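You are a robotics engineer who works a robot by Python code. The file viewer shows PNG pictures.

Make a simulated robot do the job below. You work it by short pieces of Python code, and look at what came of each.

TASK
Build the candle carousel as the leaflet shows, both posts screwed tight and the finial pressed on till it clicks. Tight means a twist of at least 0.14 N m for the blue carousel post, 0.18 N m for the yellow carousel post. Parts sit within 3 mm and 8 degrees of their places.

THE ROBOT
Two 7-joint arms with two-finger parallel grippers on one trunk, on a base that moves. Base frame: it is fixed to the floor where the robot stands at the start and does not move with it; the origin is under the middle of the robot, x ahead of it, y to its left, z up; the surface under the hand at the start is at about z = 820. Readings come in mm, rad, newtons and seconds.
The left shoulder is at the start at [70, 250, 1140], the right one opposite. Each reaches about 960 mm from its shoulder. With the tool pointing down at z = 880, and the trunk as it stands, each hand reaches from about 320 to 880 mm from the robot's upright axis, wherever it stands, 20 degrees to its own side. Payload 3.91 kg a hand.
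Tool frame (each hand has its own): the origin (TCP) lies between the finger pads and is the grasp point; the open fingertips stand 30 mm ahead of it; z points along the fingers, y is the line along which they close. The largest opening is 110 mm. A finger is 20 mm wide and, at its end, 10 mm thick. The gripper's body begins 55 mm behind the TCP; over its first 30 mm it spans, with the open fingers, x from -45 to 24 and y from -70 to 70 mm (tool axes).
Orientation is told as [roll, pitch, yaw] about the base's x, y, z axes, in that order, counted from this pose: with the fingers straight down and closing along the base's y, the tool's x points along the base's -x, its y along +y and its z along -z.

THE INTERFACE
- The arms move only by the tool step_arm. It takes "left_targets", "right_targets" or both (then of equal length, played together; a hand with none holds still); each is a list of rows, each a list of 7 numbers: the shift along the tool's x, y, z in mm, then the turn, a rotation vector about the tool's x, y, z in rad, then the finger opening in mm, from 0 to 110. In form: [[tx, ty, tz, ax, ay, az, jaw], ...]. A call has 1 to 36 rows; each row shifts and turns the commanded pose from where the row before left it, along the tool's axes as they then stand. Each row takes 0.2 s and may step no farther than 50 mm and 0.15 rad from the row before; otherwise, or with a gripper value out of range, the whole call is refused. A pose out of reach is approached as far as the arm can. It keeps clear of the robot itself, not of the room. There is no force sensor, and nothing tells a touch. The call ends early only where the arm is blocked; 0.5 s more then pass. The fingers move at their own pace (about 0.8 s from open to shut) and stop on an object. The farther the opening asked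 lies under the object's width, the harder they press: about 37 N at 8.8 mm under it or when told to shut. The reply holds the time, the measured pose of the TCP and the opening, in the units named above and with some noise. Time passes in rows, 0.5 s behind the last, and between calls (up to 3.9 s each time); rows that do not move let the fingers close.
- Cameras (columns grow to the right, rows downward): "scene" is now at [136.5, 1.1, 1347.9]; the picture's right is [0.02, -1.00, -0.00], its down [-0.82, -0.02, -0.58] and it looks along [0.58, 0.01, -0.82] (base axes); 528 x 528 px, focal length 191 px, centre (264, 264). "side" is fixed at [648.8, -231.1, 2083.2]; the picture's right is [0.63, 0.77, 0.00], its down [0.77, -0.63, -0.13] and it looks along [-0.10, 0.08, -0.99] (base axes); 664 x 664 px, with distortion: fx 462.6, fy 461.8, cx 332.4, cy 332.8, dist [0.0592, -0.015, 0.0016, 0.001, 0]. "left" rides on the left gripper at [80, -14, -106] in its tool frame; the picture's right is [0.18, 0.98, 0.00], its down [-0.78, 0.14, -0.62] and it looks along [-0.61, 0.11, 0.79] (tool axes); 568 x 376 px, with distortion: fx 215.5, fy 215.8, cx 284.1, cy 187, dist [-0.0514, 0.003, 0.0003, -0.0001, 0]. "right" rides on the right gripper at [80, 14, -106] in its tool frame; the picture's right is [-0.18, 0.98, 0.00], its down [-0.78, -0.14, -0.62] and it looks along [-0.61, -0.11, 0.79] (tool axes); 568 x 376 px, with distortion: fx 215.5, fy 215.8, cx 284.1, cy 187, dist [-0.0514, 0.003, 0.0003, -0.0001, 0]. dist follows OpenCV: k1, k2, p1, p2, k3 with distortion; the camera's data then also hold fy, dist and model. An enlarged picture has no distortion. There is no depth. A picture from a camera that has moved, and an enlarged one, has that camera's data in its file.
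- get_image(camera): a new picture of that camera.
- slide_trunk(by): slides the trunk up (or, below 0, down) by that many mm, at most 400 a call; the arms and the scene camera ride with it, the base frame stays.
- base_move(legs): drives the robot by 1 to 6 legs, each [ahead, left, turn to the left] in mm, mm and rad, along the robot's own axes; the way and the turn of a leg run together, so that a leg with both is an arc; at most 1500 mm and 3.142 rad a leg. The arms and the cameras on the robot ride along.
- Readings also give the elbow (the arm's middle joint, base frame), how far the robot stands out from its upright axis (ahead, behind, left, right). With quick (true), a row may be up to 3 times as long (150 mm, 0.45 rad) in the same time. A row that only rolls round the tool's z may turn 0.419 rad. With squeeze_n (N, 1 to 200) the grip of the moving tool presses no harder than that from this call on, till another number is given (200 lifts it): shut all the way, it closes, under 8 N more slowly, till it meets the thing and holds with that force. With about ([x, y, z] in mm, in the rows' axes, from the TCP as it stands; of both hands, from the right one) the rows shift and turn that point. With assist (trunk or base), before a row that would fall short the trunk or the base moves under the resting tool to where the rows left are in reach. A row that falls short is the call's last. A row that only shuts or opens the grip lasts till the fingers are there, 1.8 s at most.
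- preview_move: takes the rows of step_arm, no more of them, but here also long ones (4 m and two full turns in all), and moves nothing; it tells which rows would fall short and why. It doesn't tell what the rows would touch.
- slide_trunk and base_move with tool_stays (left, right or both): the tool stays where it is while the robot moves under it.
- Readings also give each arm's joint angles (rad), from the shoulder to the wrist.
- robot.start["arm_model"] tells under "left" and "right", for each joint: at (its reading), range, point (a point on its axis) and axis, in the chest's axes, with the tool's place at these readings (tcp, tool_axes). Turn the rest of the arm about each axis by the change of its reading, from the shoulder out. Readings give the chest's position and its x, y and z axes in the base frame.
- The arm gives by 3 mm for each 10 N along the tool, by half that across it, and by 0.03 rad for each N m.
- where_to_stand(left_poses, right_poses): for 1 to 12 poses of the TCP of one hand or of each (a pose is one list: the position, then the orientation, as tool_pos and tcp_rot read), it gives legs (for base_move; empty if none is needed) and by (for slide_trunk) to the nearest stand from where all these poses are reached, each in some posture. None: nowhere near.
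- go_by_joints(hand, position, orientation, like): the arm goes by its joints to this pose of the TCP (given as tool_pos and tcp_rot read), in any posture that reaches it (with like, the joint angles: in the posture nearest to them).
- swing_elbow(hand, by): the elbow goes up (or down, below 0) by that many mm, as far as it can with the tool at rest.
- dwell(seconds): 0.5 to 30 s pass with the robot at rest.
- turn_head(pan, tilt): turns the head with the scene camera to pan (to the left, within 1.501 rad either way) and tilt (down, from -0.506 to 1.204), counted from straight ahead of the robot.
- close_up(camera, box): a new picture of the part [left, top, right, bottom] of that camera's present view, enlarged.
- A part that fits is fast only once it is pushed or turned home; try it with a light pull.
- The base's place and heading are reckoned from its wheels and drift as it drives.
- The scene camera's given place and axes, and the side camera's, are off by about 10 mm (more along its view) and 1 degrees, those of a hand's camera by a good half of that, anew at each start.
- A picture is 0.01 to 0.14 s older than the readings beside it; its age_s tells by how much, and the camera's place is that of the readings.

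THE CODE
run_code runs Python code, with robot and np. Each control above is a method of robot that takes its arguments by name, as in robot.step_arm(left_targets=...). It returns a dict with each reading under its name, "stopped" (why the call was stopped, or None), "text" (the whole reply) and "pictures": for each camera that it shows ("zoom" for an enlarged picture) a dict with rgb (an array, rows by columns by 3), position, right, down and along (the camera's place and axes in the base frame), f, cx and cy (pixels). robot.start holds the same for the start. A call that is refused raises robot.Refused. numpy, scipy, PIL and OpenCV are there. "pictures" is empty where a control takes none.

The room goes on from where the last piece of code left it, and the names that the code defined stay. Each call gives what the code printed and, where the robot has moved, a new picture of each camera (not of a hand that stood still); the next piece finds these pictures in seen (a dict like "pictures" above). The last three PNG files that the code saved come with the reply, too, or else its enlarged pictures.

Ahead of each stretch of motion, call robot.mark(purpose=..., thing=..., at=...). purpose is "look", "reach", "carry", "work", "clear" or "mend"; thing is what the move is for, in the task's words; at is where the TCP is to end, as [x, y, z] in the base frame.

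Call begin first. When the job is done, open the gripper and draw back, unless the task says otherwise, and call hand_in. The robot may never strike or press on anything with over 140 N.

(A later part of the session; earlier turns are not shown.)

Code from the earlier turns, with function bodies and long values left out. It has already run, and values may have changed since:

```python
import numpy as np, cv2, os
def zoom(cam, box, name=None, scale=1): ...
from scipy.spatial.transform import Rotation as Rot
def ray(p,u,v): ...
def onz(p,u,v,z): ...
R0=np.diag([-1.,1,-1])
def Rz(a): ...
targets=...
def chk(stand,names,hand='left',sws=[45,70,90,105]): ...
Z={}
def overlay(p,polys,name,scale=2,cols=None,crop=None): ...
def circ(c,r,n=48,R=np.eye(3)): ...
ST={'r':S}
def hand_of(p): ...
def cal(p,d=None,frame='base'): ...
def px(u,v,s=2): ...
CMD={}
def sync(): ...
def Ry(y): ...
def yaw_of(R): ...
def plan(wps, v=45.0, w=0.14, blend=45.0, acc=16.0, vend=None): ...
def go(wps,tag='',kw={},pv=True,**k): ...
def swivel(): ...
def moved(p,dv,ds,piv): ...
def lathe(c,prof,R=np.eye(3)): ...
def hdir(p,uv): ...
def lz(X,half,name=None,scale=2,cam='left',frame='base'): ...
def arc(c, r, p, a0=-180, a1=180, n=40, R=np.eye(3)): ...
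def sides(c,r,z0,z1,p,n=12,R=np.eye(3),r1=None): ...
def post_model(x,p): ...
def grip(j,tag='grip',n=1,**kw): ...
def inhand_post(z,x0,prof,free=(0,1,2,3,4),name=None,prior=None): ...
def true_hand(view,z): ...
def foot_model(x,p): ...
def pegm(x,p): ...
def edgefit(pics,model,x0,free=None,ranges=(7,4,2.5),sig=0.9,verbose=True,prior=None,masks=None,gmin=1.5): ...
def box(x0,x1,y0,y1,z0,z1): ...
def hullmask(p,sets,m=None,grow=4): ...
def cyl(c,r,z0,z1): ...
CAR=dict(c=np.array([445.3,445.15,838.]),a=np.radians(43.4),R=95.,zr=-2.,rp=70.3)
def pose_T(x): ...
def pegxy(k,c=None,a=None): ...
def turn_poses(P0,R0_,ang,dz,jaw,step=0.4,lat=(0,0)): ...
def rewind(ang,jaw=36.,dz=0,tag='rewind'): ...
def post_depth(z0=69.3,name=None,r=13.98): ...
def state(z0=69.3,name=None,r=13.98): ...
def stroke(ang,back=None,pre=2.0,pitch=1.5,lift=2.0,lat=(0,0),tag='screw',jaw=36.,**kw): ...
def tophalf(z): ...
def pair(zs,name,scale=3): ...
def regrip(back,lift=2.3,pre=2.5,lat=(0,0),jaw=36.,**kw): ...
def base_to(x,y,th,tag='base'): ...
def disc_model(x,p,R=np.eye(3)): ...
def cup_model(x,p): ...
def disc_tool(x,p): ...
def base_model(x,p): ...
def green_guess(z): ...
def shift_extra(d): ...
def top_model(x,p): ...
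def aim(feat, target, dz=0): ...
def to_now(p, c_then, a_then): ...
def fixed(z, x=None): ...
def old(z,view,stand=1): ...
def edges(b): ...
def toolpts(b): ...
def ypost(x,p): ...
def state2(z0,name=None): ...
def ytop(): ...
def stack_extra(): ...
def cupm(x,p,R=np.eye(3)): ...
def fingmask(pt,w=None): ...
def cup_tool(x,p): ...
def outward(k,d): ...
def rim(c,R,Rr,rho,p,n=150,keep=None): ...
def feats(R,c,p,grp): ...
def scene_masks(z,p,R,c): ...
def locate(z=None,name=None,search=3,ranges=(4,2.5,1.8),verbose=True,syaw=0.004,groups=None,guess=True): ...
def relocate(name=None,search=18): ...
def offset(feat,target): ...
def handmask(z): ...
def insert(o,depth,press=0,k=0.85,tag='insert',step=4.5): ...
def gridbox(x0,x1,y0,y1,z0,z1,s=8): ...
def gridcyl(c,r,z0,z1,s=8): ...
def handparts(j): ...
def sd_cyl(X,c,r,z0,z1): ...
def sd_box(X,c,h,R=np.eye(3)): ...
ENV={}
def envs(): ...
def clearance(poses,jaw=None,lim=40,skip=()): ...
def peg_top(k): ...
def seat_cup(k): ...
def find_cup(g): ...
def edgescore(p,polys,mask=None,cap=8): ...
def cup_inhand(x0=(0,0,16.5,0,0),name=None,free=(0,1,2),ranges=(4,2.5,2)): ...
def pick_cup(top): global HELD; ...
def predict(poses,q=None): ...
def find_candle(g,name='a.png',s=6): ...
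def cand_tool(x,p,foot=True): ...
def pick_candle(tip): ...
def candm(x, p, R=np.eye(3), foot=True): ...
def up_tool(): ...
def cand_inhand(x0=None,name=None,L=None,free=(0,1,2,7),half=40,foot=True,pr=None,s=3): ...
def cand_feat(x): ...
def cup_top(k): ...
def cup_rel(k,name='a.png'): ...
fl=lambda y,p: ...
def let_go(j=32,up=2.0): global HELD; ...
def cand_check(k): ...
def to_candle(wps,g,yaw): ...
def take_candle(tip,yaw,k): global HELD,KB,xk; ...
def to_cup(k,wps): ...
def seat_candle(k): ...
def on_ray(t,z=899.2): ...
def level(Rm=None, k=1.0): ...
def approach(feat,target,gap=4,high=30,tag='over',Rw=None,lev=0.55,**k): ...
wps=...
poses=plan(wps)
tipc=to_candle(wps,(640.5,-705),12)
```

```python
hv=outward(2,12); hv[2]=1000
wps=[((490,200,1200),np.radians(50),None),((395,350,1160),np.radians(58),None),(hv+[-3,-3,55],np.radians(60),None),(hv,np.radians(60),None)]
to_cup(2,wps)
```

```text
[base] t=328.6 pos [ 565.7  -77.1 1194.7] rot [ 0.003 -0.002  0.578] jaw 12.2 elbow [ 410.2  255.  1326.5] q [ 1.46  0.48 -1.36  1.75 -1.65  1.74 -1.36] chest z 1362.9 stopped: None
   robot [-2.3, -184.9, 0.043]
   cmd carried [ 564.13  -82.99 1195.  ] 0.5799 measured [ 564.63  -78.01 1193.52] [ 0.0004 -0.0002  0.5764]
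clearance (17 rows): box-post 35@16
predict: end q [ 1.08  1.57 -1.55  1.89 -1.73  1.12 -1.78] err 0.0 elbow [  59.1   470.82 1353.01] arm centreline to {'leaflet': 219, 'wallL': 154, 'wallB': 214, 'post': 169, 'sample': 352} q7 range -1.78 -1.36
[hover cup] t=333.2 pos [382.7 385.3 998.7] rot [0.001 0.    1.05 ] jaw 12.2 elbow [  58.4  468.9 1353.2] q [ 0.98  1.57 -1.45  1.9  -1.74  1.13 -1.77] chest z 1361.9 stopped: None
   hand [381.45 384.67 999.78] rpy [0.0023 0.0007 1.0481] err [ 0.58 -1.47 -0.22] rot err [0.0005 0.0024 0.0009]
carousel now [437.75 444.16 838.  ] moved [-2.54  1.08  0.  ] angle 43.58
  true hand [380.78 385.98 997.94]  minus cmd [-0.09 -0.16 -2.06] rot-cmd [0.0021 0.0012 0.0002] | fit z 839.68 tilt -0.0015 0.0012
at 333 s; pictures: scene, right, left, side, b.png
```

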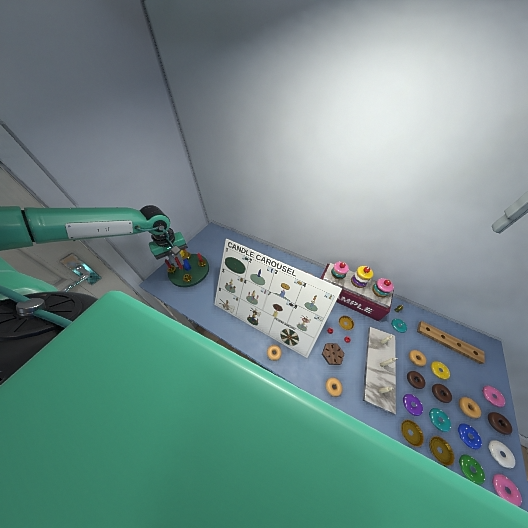

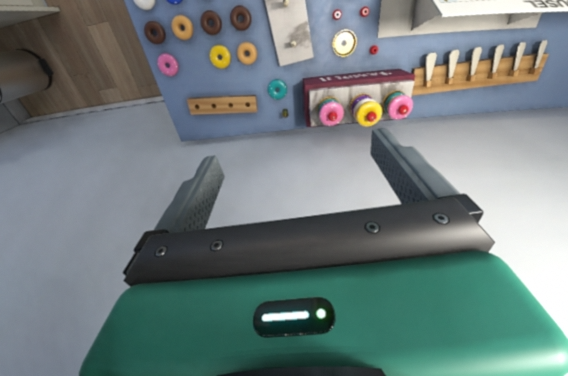

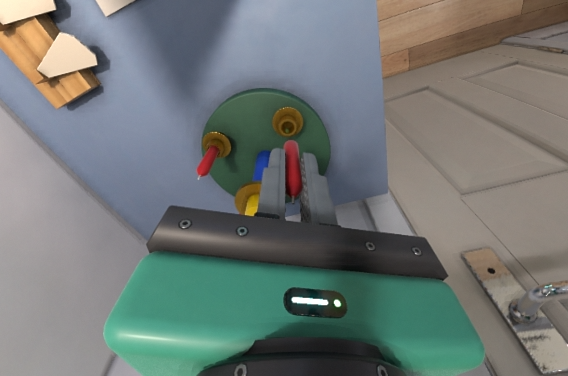

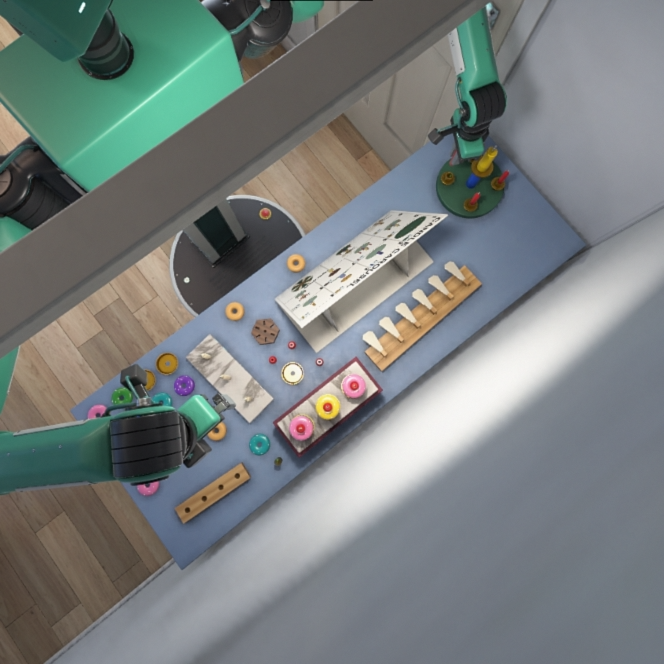

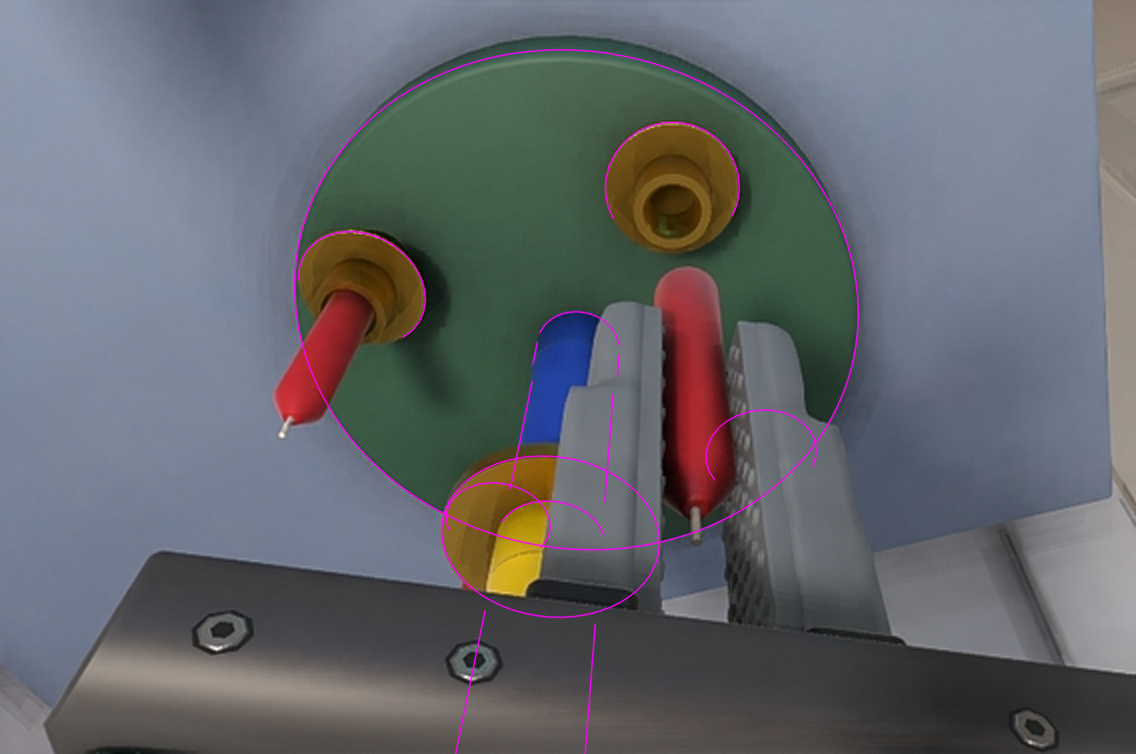

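```python
Z['bl_d']=fixed(zoom('left',[0,10,150,109],'c.png',2))
ok=seat_candle(2)
```

```text
[over] t=334.8 pos [386.6 396.  936.7] rot [0.001 0.    1.051] jaw 12.2 elbow [  83.2  468.3 1334.6] q [ 0.99  1.49 -1.59  1.78 -1.77  0.99 -1.78] chest z 1364.0 stopped: None
   hand [386.42 396.37 937.32] rpy [ 0.0008 -0.0001  1.0484] err [-0.4   0.79  1.36] rot err [0.0005 0.0006 0.0012]
  true hand [386.48 396.75 935.64]  minus cmd [-0.34  1.16 -0.32] rot-cmd [0.0002 0.0002 0.0017] | fit z 839.67 tilt 0.0003 0.0004
fit [ 0.4983 -0.6942 63.2437  0.0003  0.0001] median px 0.02 n 111/148
  foot minus mouth (direct) [0.04 1.25 6.84]  cup off its model [-0.3   0.08  0.4 ]
[insert] t=336.3 pos [388.2 394.  915.6] rot [ 0.005 -0.004  1.051] jaw 12.2 elbow [  94.8  466.5 1322.8] q [ 0.96  1.45 -1.61  1.74 -1.78  0.96 -1.77] chest z 1363.6 stopped: None
   hand [387.9  393.4  915.79] rpy [ 0.0051 -0.004   1.05  ] err [ 1.11 -1.12  4.27] rot err [0.006  0.0024 0.0029]
  true hand [386.76 395.02 914.65]  minus cmd [-0.04  0.5   3.13] rot-cmd [0.0055 0.0025 0.0007] | fit z 839.17 tilt 0.0005 -0.0001
fit [ -0.3107   0.0193 -17.8503   6.52    14.4      7.5      2.4     74.45     0.0016  -0.0007] median px 0.32 n 29/79
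tip [ 0.11 -0.5  94.5 ]
[open] t=337.2 pos [387.3 394.4 915.6] rot [-0.003  0.005  1.052] jaw 26.1 elbow [  94.3  468.  1323. ] q [ 0.96  1.45 -1.6   1.74 -1.77  0.95 -1.78] chest z 1363.4 stopped: None
   hand [386.46 394.25 914.36] rpy [-0.0014  0.0065  1.0485] err [-0.33 -0.27 -0.66] rot err [-0.0063  0.002   0.0013]
fit [  0.3344  -0.0035 -20.3984   6.52    14.4      7.5      2.4     58.      -0.0028  -0.0065] median px 0.25 n 79/79
standing candle: tip [ 0.15 -0.19 95.98] side tilt -0.001
at 337 s; pictures: scene, left, side, c.png, b.png, a.png
```

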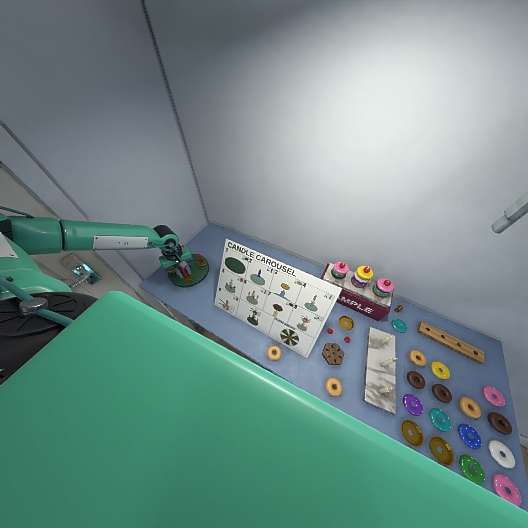

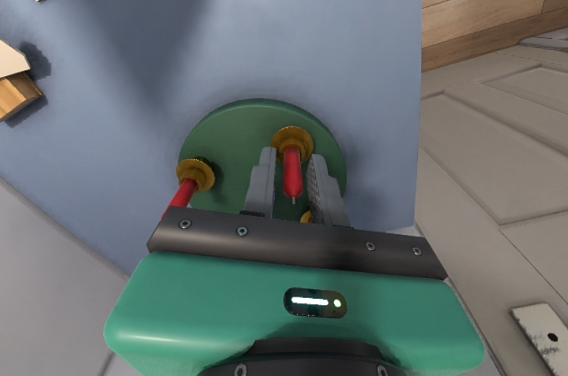

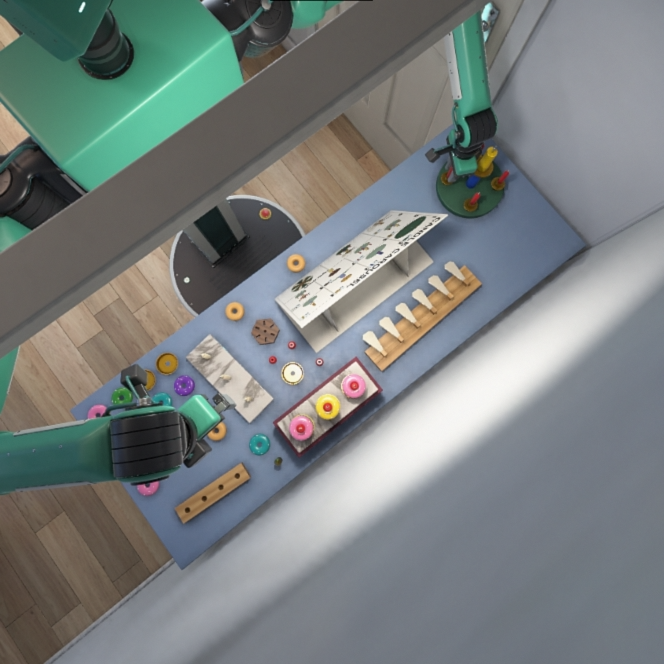

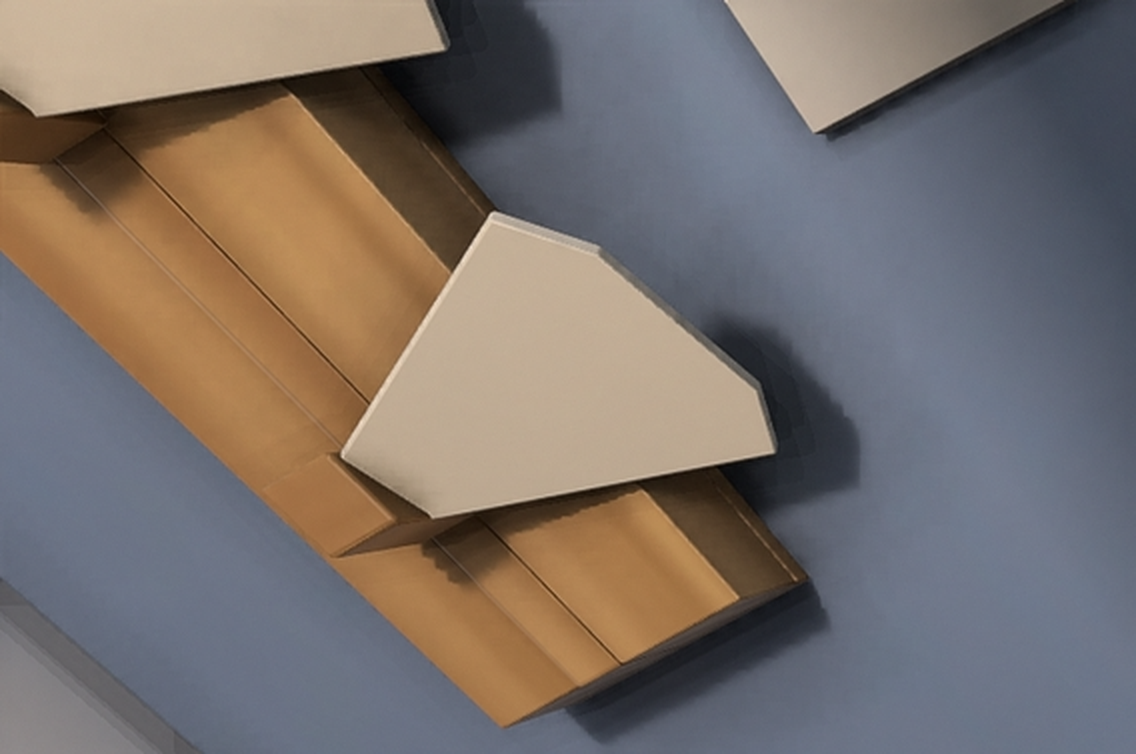

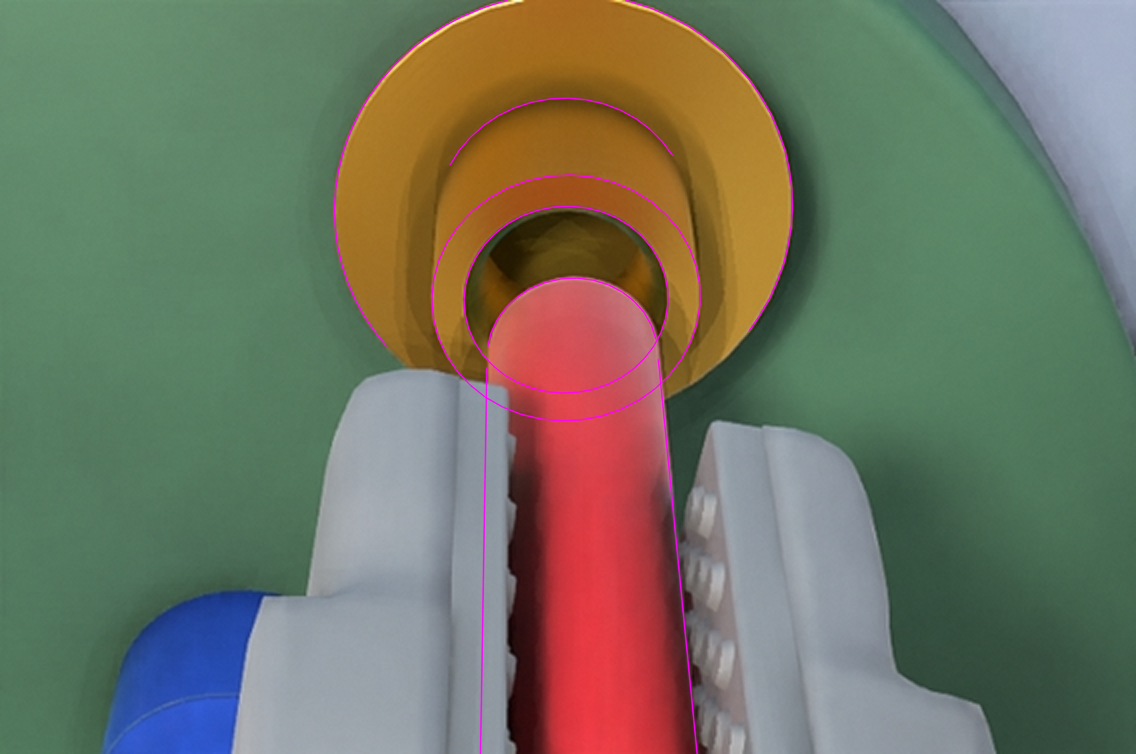

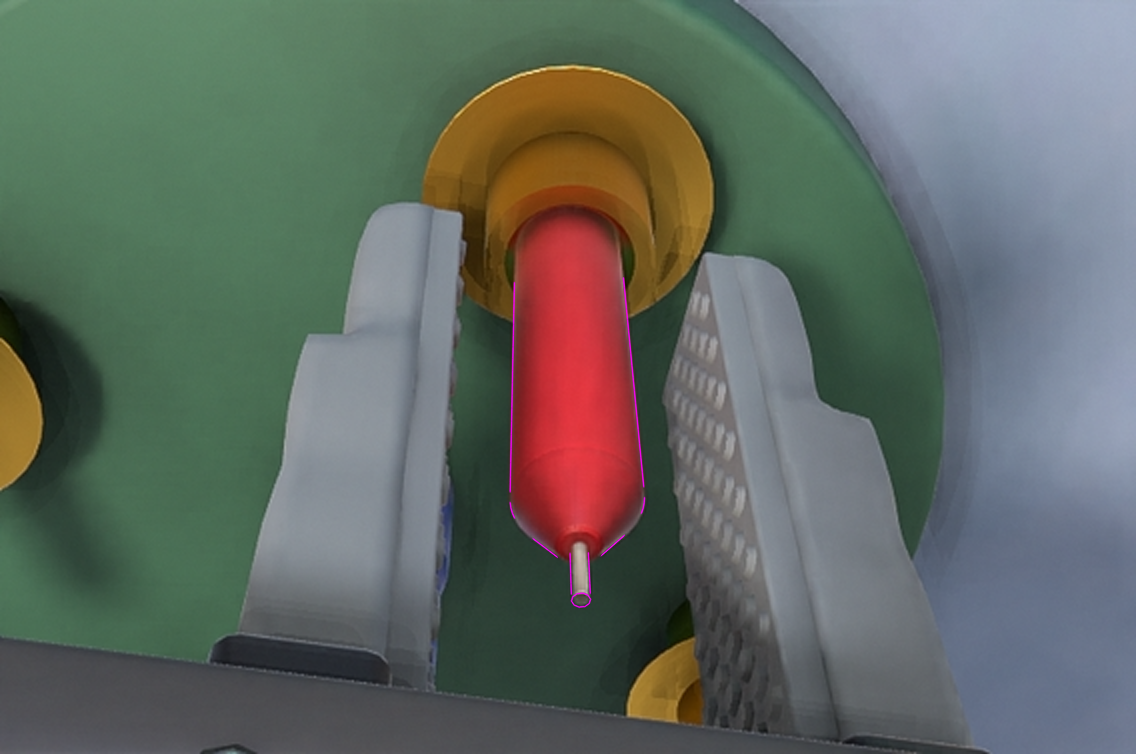

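```python
def line(a,b,n=8,t=0.1): return np.array(a,float)+(np.array(b,float)-a)*np.linspace(t,1-t,n)[:,None]
def hub_edges(c,R,H,p,slots=range(6),bottom=True,hole=True):
    # H: apothem, thickness, hole r, slot inner r, slot outer r, slot half width ; slot 0 along R[:,0]
    W=lambda P:c+np.array(P)@R.T; out=[]; v=R.T@(p['position']-c); h=H[0]*np.tan(np.pi/6)
    for i in range(6):
        Q=Rz(i*np.pi/3); T=lambda *P:W(Q@np.array(P,float))
        out.append(line(T(H[0],-h,0),T(H[0],h,0),14))
        if bottom and (Q.T@v)[0]>H[0]+12: out.append(line(T(H[0],-h,-H[1]),T(H[0],h,-H[1]),10))
        if i in slots:
            for s in(-1,1): out.append(line(T(H[3],s*H[5],0),T(H[4],s*H[5],0),6,.15))
            for r in(H[3],H[4]): out.append(line(T(r,-H[5],0),T(r,H[5],0),3,.25))
    if hole: out.append(circ(c,H[2],24,R))
    return out
p2=cal(Z['hub2']); p3=cal(Z['hub3']); p1=cal(Z['hub1'])
c=onz(p2,*px(525,394),835); vs=np.array([onz(p2,*px(u,v),835) for u,v in((601,76),(823,216),(729,509),(463,651),(262,548),(301,268))])
print(c,vs.mean(0),np.linalg.norm(vs-c,axis=1),np.degrees(np.arctan2(*(vs-c).T[1::-1])))
a0=np.mean(np.mod(np.arctan2(*(vs-c).T[1::-1])+np.pi/6,np.pi/3))
ap=np.linalg.norm(vs-c,axis=1).mean()*np.cos(np.pi/6)
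hubm=lambda x,p:hub_edges(np.array(x[:3]),Rz(x[3]),x[4:10],p)
x0=np.array([*c,a0,ap,15,3.3,18,31,2.2])
xh2=edgefit([p2],hubm,x0,free=(0,1,3,4,5,6,7,8,9),ranges=(6,4,2.5,2))
overlay(p2,hubm(xh2,p2),'a.png')
xh3=edgefit([p3],hubm,xh2,free=(0,1,2,3,5),ranges=(12,8,4,2.5)); overlay(p3,hubm(xh3,p3),'b.png')
print(np.degrees(xh2[3]))
targets['hub']=(400,-276,850); targets['hubHi']=(400,-276,960)
chk((-2,-185,2.5,222),['hub','hubHi'],sws=[45,60,70,90]); chk((0,-300,0,222),['hub','hubHi'],sws=[45,60,70,90])
```

```text
[ 397.34 -270.17  835.  ] [ 397.3  -270.09  835.  ] [39.57 39.49 39.93 39.74 39.51 40.08] [  57.66   -2.03  -62.56 -122.47  177.3   117.48]
fit [ 397.2904 -270.1413  835.        0.4789   34.36     16.2136    3.3931   17.4271   29.1413    2.323 ] median px 0.01 n 237/237
Traceback (most recent call last):
  File "code141", line 23, in <module>
    xh3=edgefit([p3],hubm,xh2,free=(0,1,2,3,5),ranges=(12,8,4,2.5)); overlay(p3,hubm(xh3,p3),'b.png')
  File "code34", line 25, in edgefit
    sol=least_squares(res,x[free],loss='cauchy',f_scale=0.6,x_scale='jac'); x[free]=sol.x
  File "code34", line 22, in res
    for p,tg,n,w in data: out.append(((proj(p,np.concatenate(model(xx,p)))-tg)*n).sum(1)*w)
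                                       ~~~~~~~~~~~~~~~~~~~~~~~~~~~~~~~~~~~^~~
ValueError: operands could not be broadcast together with shapes (247,2) (237,2)
at 337 s; pictures: a.png
```

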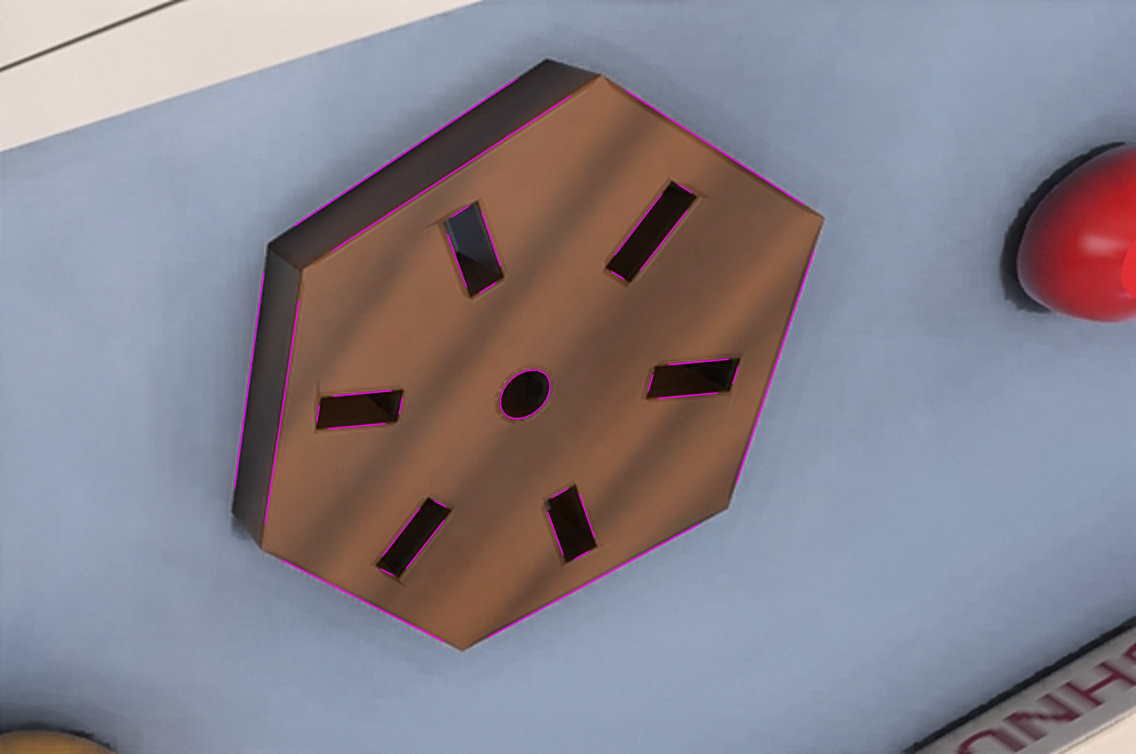

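```python
def hub_edges(c,R,H,p,slots=range(6),bottom=True,hole=True):
    W=lambda P:c+np.array(P)@R.T; out=[]; v=R.T@(p['position']-c); h=H[0]*np.tan(np.pi/6)
    key=('hubvis',)
    if key not in p: p[key]=[(Rz(i*np.pi/3).T@v)[0]>H[0]+14 for i in range(6)]
    for i in range(6):
        Q=Rz(i*np.pi/3); T=lambda *P:W(Q@np.array(P,float))
        out.append(line(T(H[0],-h,0),T(H[0],h,0),14))
        if bottom and p[key][i]: out.append(line(T(H[0],-h,-H[1]),T(H[0],h,-H[1]),10))
        if i in slots:
            for s in(-1,1): out.append(line(T(H[3],s*H[5],0),T(H[4],s*H[5],0),6,.15))
            for r in(H[3],H[4]): out.append(line(T(r,-H[5],0),T(r,H[5],0),3,.25))
    if hole: out.append(circ(c,H[2],24,R))
    return out
xh3=edgefit([p3],hubm,xh2,free=(0,1,2,3,5),ranges=(12,8,4,2.5)); overlay(p3,hubm(xh3,p3),'b.png')
print(np.degrees(xh2[3]),np.degrees(xh3[3]))
targets['hub']=(400,-276,850); targets['hubHi']=(400,-276,960)
chk((-2,-185,2.5,222),['hub','hubHi'],sws=[45,60,70,90]); chk((0,-300,0,222),['hub','hubHi'],sws=[45,60,70,90])
print(swivel())
z=lz([400,-330,860],170,'a.png',cam='scene')
```

```text
fit [ 398.4473 -269.3186  833.6975    0.4794   34.36     16.0951    3.3931   17.4271   29.1413    2.323 ] median px 0.01 n 235/237
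27.43865921035955 27.468816750966987
stand (-2, -185, 2.5, 222) shoulder [  57.61   68.34 1362.5 ]
  hub D=582 45:(1.5,-0.37,j6 0.6,cl 101,Ey -59 Ez 1338) 60:(1.4,-0.24,j6 0.8,cl 95,Ey -11 Ez 1295) 70:(1.3,-0.17,j6 0.9,cl 94,Ey 17 Ez 1262) 90:(1.1,-0.05,j6 1.2,cl 98,Ey 62 Ez 1190)
  hubHi D=530 45:(1.7,-0.30,j6 0.7,cl 141,Ey -34 Ez 1428) 60:(1.6,-0.18,j6 0.9,cl 137,Ey 12 Ez 1375) 70:(1.5,-0.11,j6 1.0,cl 132,Ey 40 Ez 1335) 90:(1.3,-0.02,j6 1.3,cl 124,Ey 79 Ez 1247)
stand (0, -300, 0, 222) shoulder [  70.6  -49.5 1362.5]
  hub D=513 45:(1.5,-0.07,j6 0.6,cl 94,Ey -77 Ez 1345) 60:(1.4,0.08,j6 0.8,cl 89,Ey -18 Ez 1298) 70:(1.3,0.16,j6 0.9,cl 90,Ey 14 Ez 1263) 90:(1.1,0.29,j6 1.2,cl 100,Ey 63 Ez 1187)
  hubHi D=452 45:(1.8,-0.01,j6 0.7,cl 141,Ey -52 Ez 1438) 60:(1.6,0.14,j6 0.9,cl 136,Ey 5 Ez 1381) 70:(1.5,0.22,j6 1.0,cl 132,Ey 37 Ez 1338) 90:(1.3,0.33,j6 1.3,cl 125,Ey 81 Ez 1244)
(np.float64(65.9628622007697), np.float64(213.59760350950512))
at 337 s; pictures: b.png, a.png
```

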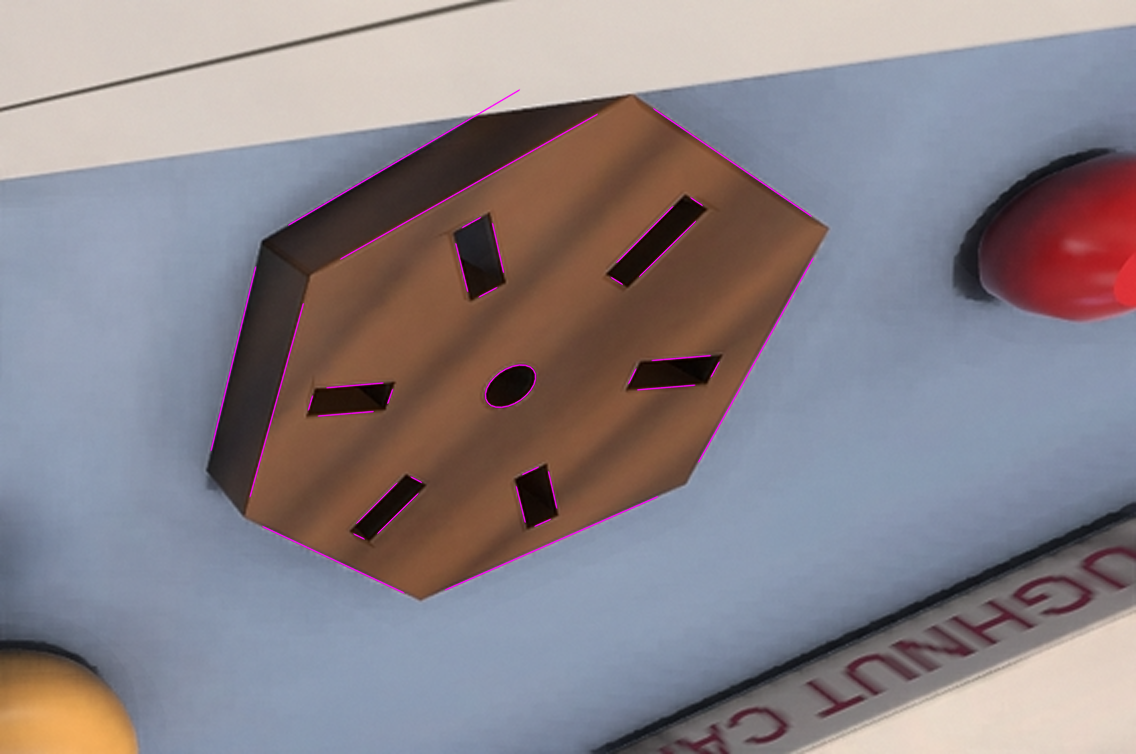

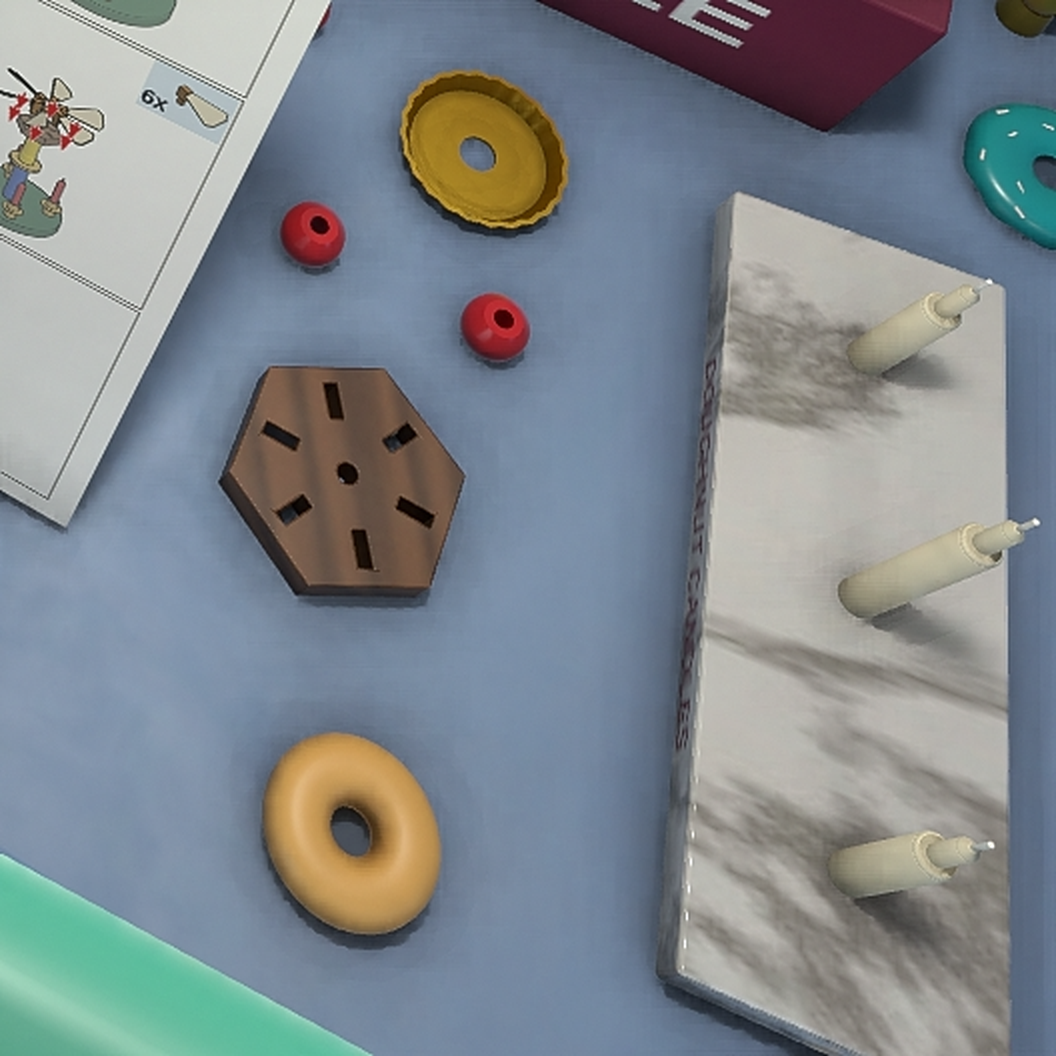

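```python
hc=onz(z,*px(347,473),835.5); HUBC=np.array([396.5,-272,835.5]); d=HUBC-hc; print('scene offset',d)
ch=[onz(z,*px(*uv),831)+d for uv in((313,235),(495,328))]; print('cherries',np.array(ch))
print('leaflet corner',onz(z,*px(66,526),823)+d,'doughnut',onz(z,*px(352,832),830)+d)
SP=[]
for f,t in(((868,353),(990,282)),((860,597),(1037,521)),((850,872),(992,845))):
    F=onz(z,*px(*f),842); o,dd=ray(z,*px(*t)); s=((F-o)[:2]@dd[:2])/(dd[:2]@dd[:2]); SP.append(o+s*dd+d)
print('spikes',np.array(SP))
print('leaflet corner from hand',onz(cal(Z['hub2']),*px(0,152),823),onz(cal(Z['hub2']),*px(480,0),823))
ENV['cherry']=lambda X:np.minimum(*[np.linalg.norm(X-c_,axis=1)-13 for c_ in ch])
ENV['spikes']=lambda X:np.minimum.reduce([sd_cyl(X,s_,10,840,s_[2]+5) for s_ in SP])
level(k=0.5)
wps=[(np.r_[outward(2,4)[:2],1005],np.radians(60),None),((320,230,1015),None,40),((325,-180,1005),np.radians(57.4),80),((396.5,-272,945),np.radians(57.4),82)]
poses=plan(wps); m=clearance(poses+[(np.array([396.5,-272,852.5]),Ry(np.radians(57.4)),82)]); predict(poses); predict(poses+[(np.array([396.5,-272,h]),Ry(np.radians(57.4)),82) for h in (915,885,852.5)])
```

```text
scene offset [-2.18  4.66  0.  ]
cherries [[ 472.05 -239.83  831.  ]
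 [ 470.16 -305.98  831.  ]]
leaflet corner [ 339.7  -195.06  823.  ] doughnut [ 297.27 -302.64  830.  ]
spikes [[ 517.03 -420.11  920.01]
 [ 435.67 -427.16  946.22]
 [ 354.77 -435.06  921.59]]
leaflet corner from hand [ 353.99 -199.77  823.  ] [ 412.71 -223.13  823.  ]
clearance (21 rows): fing-candle2 6@0; box-post 9@0; fing-cherry 15@20; fing-cup2 18@0; box-leaflet 23@20; body-leaflet 28@20; fing-leaflet 29@16; wrist-post 29@0; fing-post 30@0; body-post 30@0; wrist-leaflet 34@20
predict: end q [ 0.98  0.08 -1.6   1.71 -2.16  1.58 -0.54] err 0.0 elbow [ 389.66   98.46 1141.71] arm centreline to {'leaflet': 110, 'wallL': 151, 'wallB': 378, 'post': 105, 'sample': 230} q7 range -1.78 -0.4
predict: end q [ 0.89  0.06 -1.68  1.54 -2.26  1.43 -0.61] err 0.0 elbow [ 365.56   91.31 1108.66] arm centreline to {'leaflet': 72, 'wallL': 151, 'wallB': 378, 'post': 105, 'sample': 210} q7 range -1.78 -0.4
at 337 s; pictures: none, as the robot has not moved
```

```python
THING='hub'
robot.mark(purpose='reach',thing='hub',at=[396.5,-272,852.5])
go(wps,'hover hub')
HUB=[34.1,16,3.4,17.3,28.9,2.3]
z=lz([396.5,-272,830],55); p=cal(z); m=handmask(z)
b=max((edgescore(p,hubm([396.5+a,-272+c,835.5,0.479,*HUB],p),m),a,c) for a in np.arange(-10,10.1,.7) for c in np.arange(-10,10.1,.7)); print(b)
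x0=np.array([396.5+b[1],-272+b[2],835.5,0.479,*HUB])
xh=edgefit([p],hubm,x0,free=(0,1,2,3),ranges=(5,3,2),masks=[m]); overlay(p,hubm(xh,p),'a.png'); Z['hub4']=z
print(np.degrees(xh[3]),swivel())
zs_=lz([400,-150,1080],260,'b.png',cam='scene')
```

```text
[hover hub] t=342.7 pos [ 398.6 -271.1  942.3] rot [ 0.004 -0.005  1.006] jaw 82.2 elbow [ 394.6  101.1 1148.7] q [ 1.01  0.09 -1.62  1.72 -2.14  1.57 -0.52] chest z 1360.6 stopped: None
   hand [ 396.6  -271.18  942.13] rpy [ 0.0055 -0.0044  1.0041] err [ 0.1   0.82 -2.87] rot err [0.0067 0.0022 0.0023]
(np.float64(1849.0666519604056), np.float64(-3.000000000000007), np.float64(1.1999999999999886))
fit [ 393.2119 -270.8262  835.3477    0.475    34.1      16.        3.4      17.3      28.9       2.3   ] median px 0.07 n 237/237
27.216694877788502 (np.float64(111.14691785223307), np.float64(118.1827130581856))
at 343 s; pictures: scene, left, side, a.png, b.png
```

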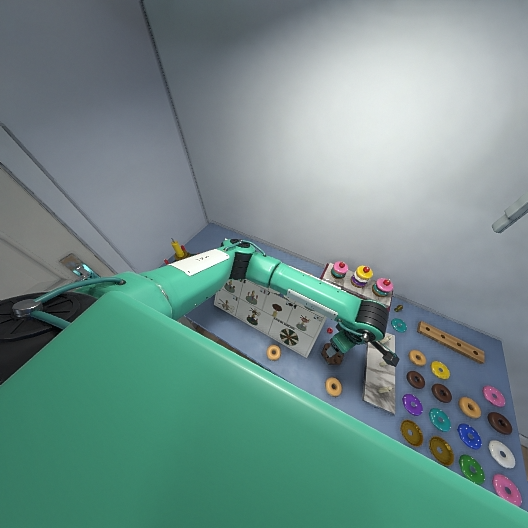

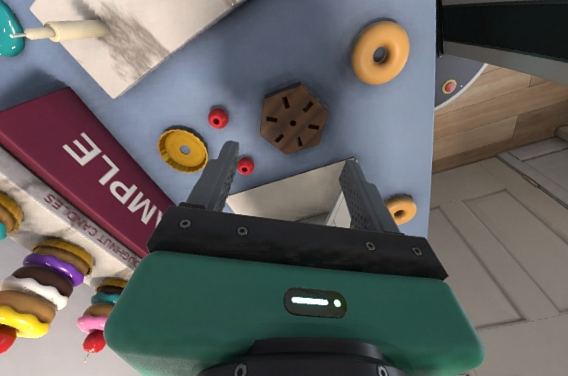

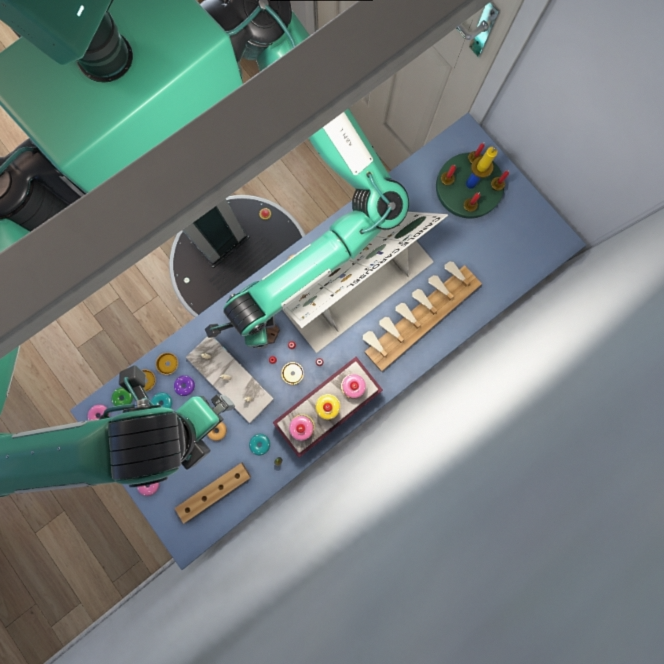

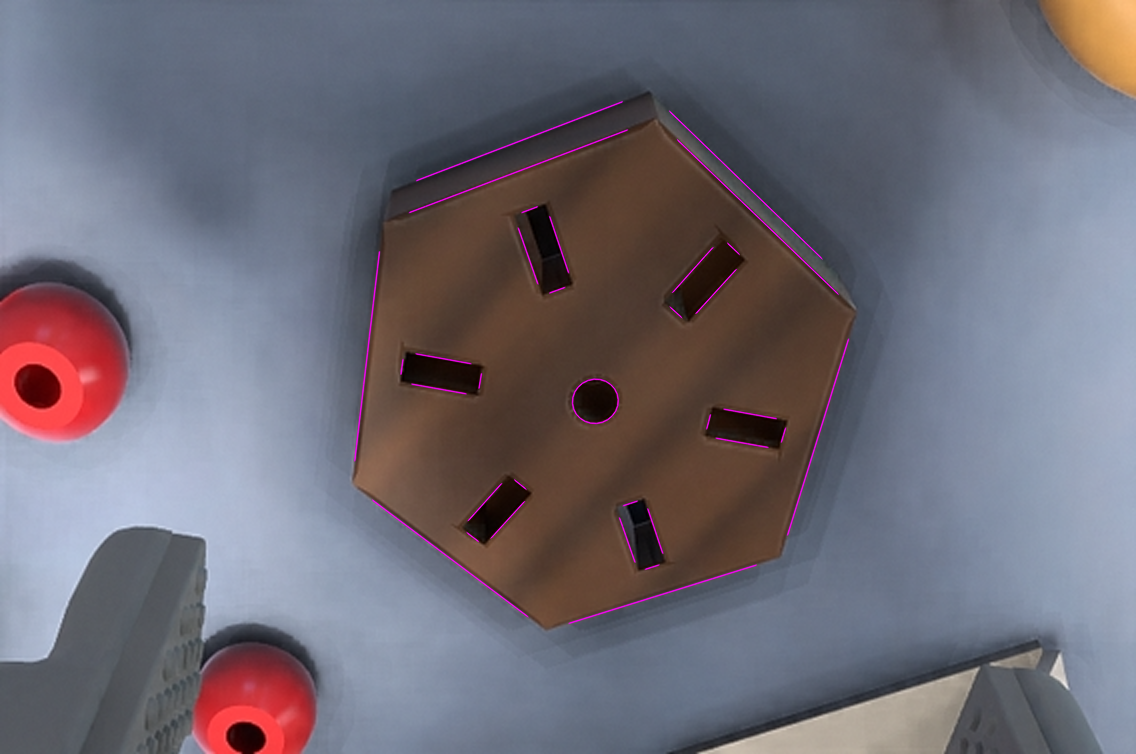

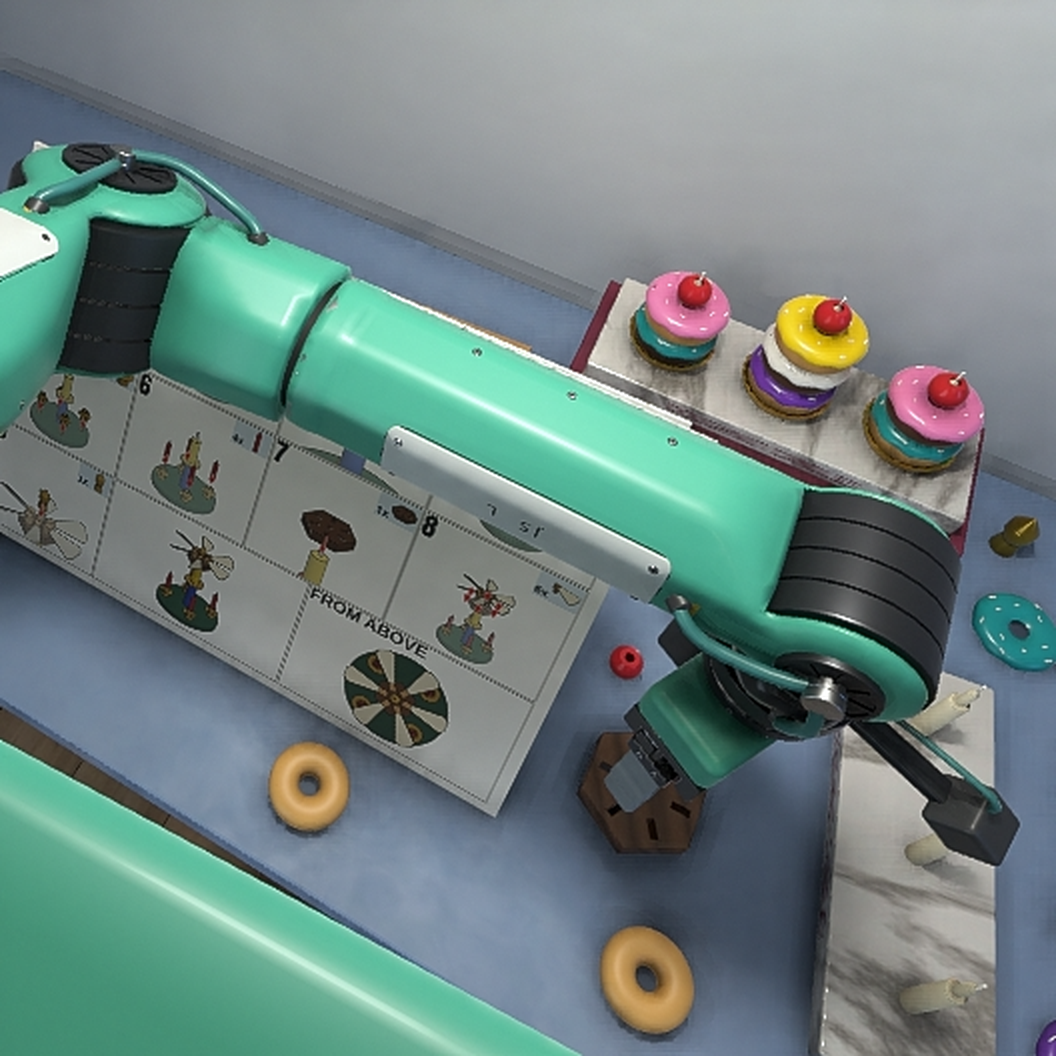

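```python
top=xh[:3]+ST['P']-hand_of(z)[0]
dyaw=(xh[3]+np.pi/6)-yaw_of(ST['R']); level(ST['R'],0.55); yw=yaw_of(CMD['R'])+dyaw
P=CMD['P']+(top-ST['P'])+[0,0,17.5]
w=[(np.r_[P[:2],P[2]+40],yw,80),(P,None,80)]
predict(plan(w))
go(w,'at hub',v=30,acc=12,vend=3)
def hub_tool(x,p,**k):
    R=Rot.from_rotvec([x[4],x[5],0]).as_matrix()@R0@Rz(x[3]); return hub_edges(np.array(x[:3]),R,HUB,p,**k)
def hub_inhand(x0=None,name='a.png',free=(0,1,2,3),s=3):
    z=lz([0,0,20],42,frame='tool'); pt=cal(z,frame='tool'); m=fingmask(pt); ST['hz']=pt
    x0=np.array([0,0,17.5,np.pi/6,*up_tool()]) if x0 is None else np.array(x0)
    if s:
        b=max((edgescore(pt,hub_tool(x0+np.r_[a,c,0,0,0,0],pt),m),a,c) for a in np.arange(-s,s+.1,.6) for c in np.arange(-s,s+.1,.6)); x0=x0+np.r_[b[1:],0,0,0,0]
    x=edgefit([pt],hub_tool,x0,free=free,ranges=(8,5,3,2),masks=[m],gmin=1.0)
    if name: overlay(pt,hub_tool(x,pt),name)
    return x
xt_=hub_inhand()
```

```text
predict: end q [ 0.91  0.07 -1.71  1.57 -2.24  1.42 -0.59] err 0.0 elbow [ 371.78   91.99 1113.75] arm centreline to {'leaflet': 75, 'wallL': 527, 'wallB': 379, 'post': 358, 'sample': 214} q7 range -0.59 -0.54
[at hub] t=344.5 pos [ 394.  -271.2  852.5] rot [ 0.002 -0.001  0.997] jaw 79.7 elbow [ 366.    93.7 1110.1] q [ 0.9   0.07 -1.71  1.57 -2.25  1.42 -0.59] chest z 1360.4 stopped: None
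   hand [ 393.76 -271.93  853.5 ] rpy [ 0.0032 -0.0006  0.9952] err [ 0.64 -0.29 -2.22] rot err [ 0.0023  0.0023 -0.0012]
fit [-0.5099 -0.534  17.8654  0.526   0.0032  0.0006] median px 0.24 n 236/237
at 344 s; pictures: scene, left, side, a.png
```

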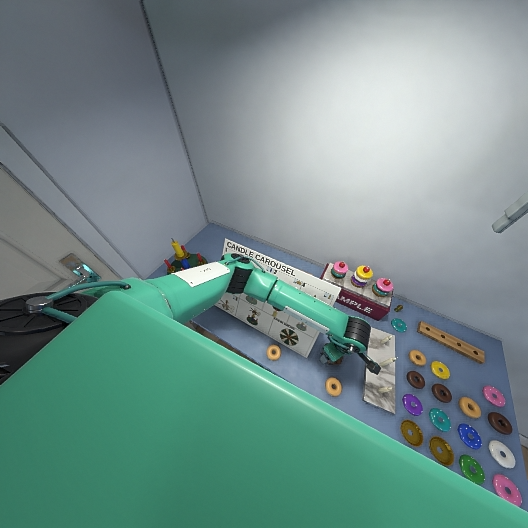

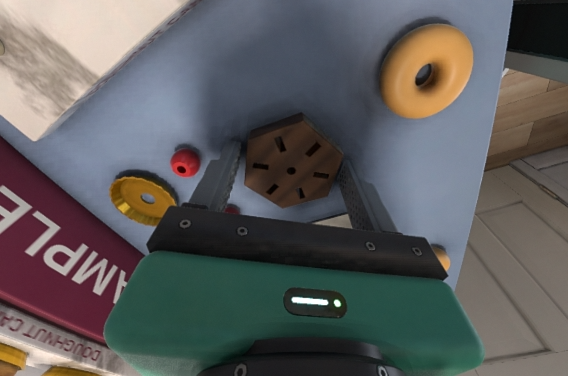

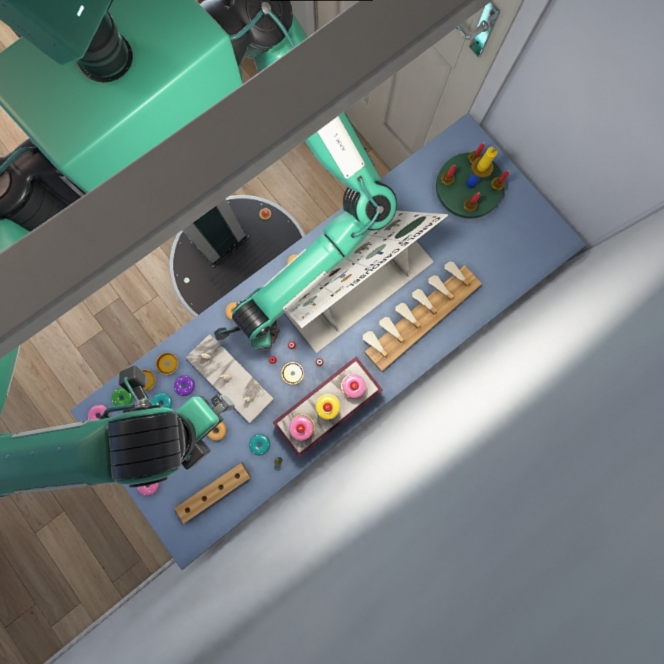

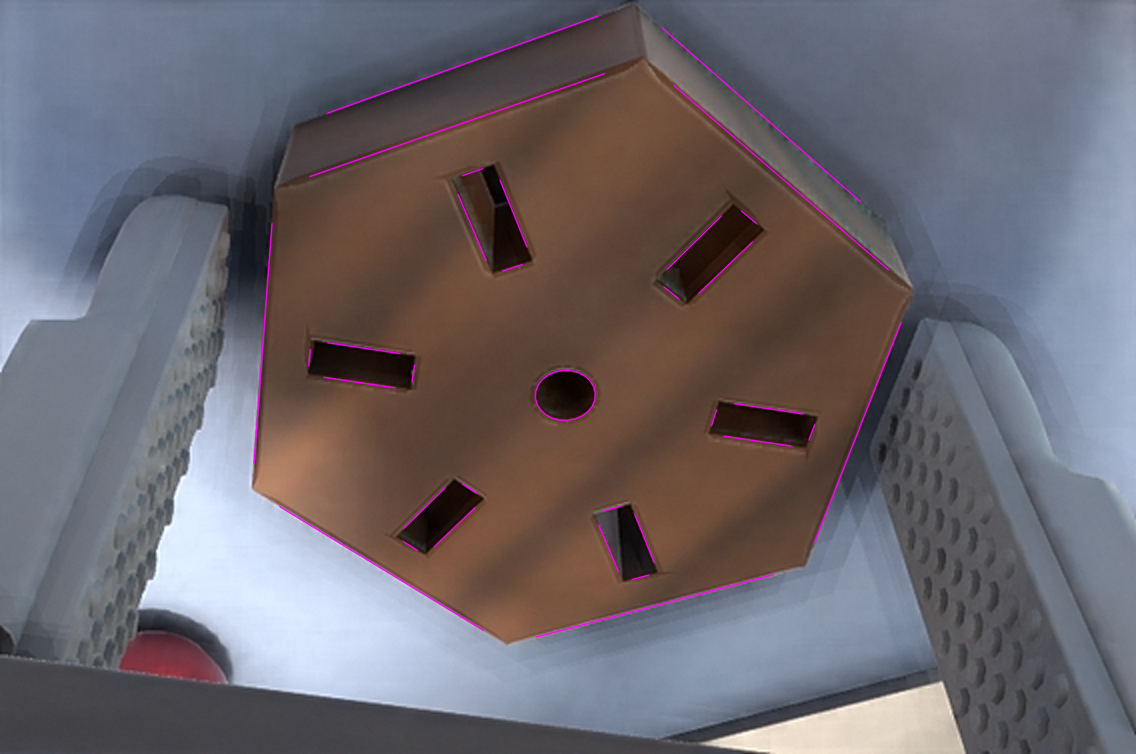

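```python
grip(0,'grip hub',squeeze_n=30)
xt_=hub_inhand(xt_,s=1.2)
HELD=[np.array([[34.1/np.cos(np.pi/6)*np.cos(a),34.1/np.cos(np.pi/6)*np.sin(a),zz] for a in np.arange(6)*np.pi/3 for zz in (17,34)])]
HELD=[np.concatenate([HELD[0]]+[(HELD[0]+np.roll(HELD[0],2,0))/2])]
HYAW=CAR['a']+np.radians(135)
hv=np.r_[CAR['c'][:2],1112]
wps=[(CMD['P']+[-6,0,95],None,None),((330,-150,1040),np.radians(70),None),((345,260,1130),np.radians(155),None),(hv+[-10,-25,12],HYAW-0.03,None),(hv,HYAW,None)]
poses=plan(wps); m=clearance(poses); predict(poses)
```

```text
[grip hub] t=345.4 pos [ 394.4 -271.6  852.7] rot [-0.001 -0.004  0.996] jaw 66.8 elbow [ 373.7   91.3 1110.5] q [ 0.91  0.07 -1.71  1.57 -2.25  1.42 -0.58] chest z 1360.4 stopped: None
   hand [ 394.5  -270.95  853.11] rpy [-0.003  -0.0056  0.995 ] err [ 1.39  0.69 -2.61] rot err [ 0.0031 -0.0055 -0.0013]
fit [-0.5225 -0.0056 18.146   0.5231  0.0032  0.0006] median px 0.26 n 205/237
clearance (24 rows): held-leaflet 13@3; box-leaflet 23@0; fing-leaflet 25@4; fing-cherry 27@0; body-leaflet 32@0; held-cherry 37@0; wrist-leaflet 38@0
predict: end q [ 0.96  1.54 -1.09  1.7  -1.61  1.44  0.1 ] err 0.0 elbow [  71.26  468.92 1351.16] arm centreline to {'leaflet': 82, 'wallL': 156, 'wallB': 337, 'post': 227, 'sample': 216} q7 range -0.58 0.22
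at 345 s; pictures: scene, left, side, a.png
```

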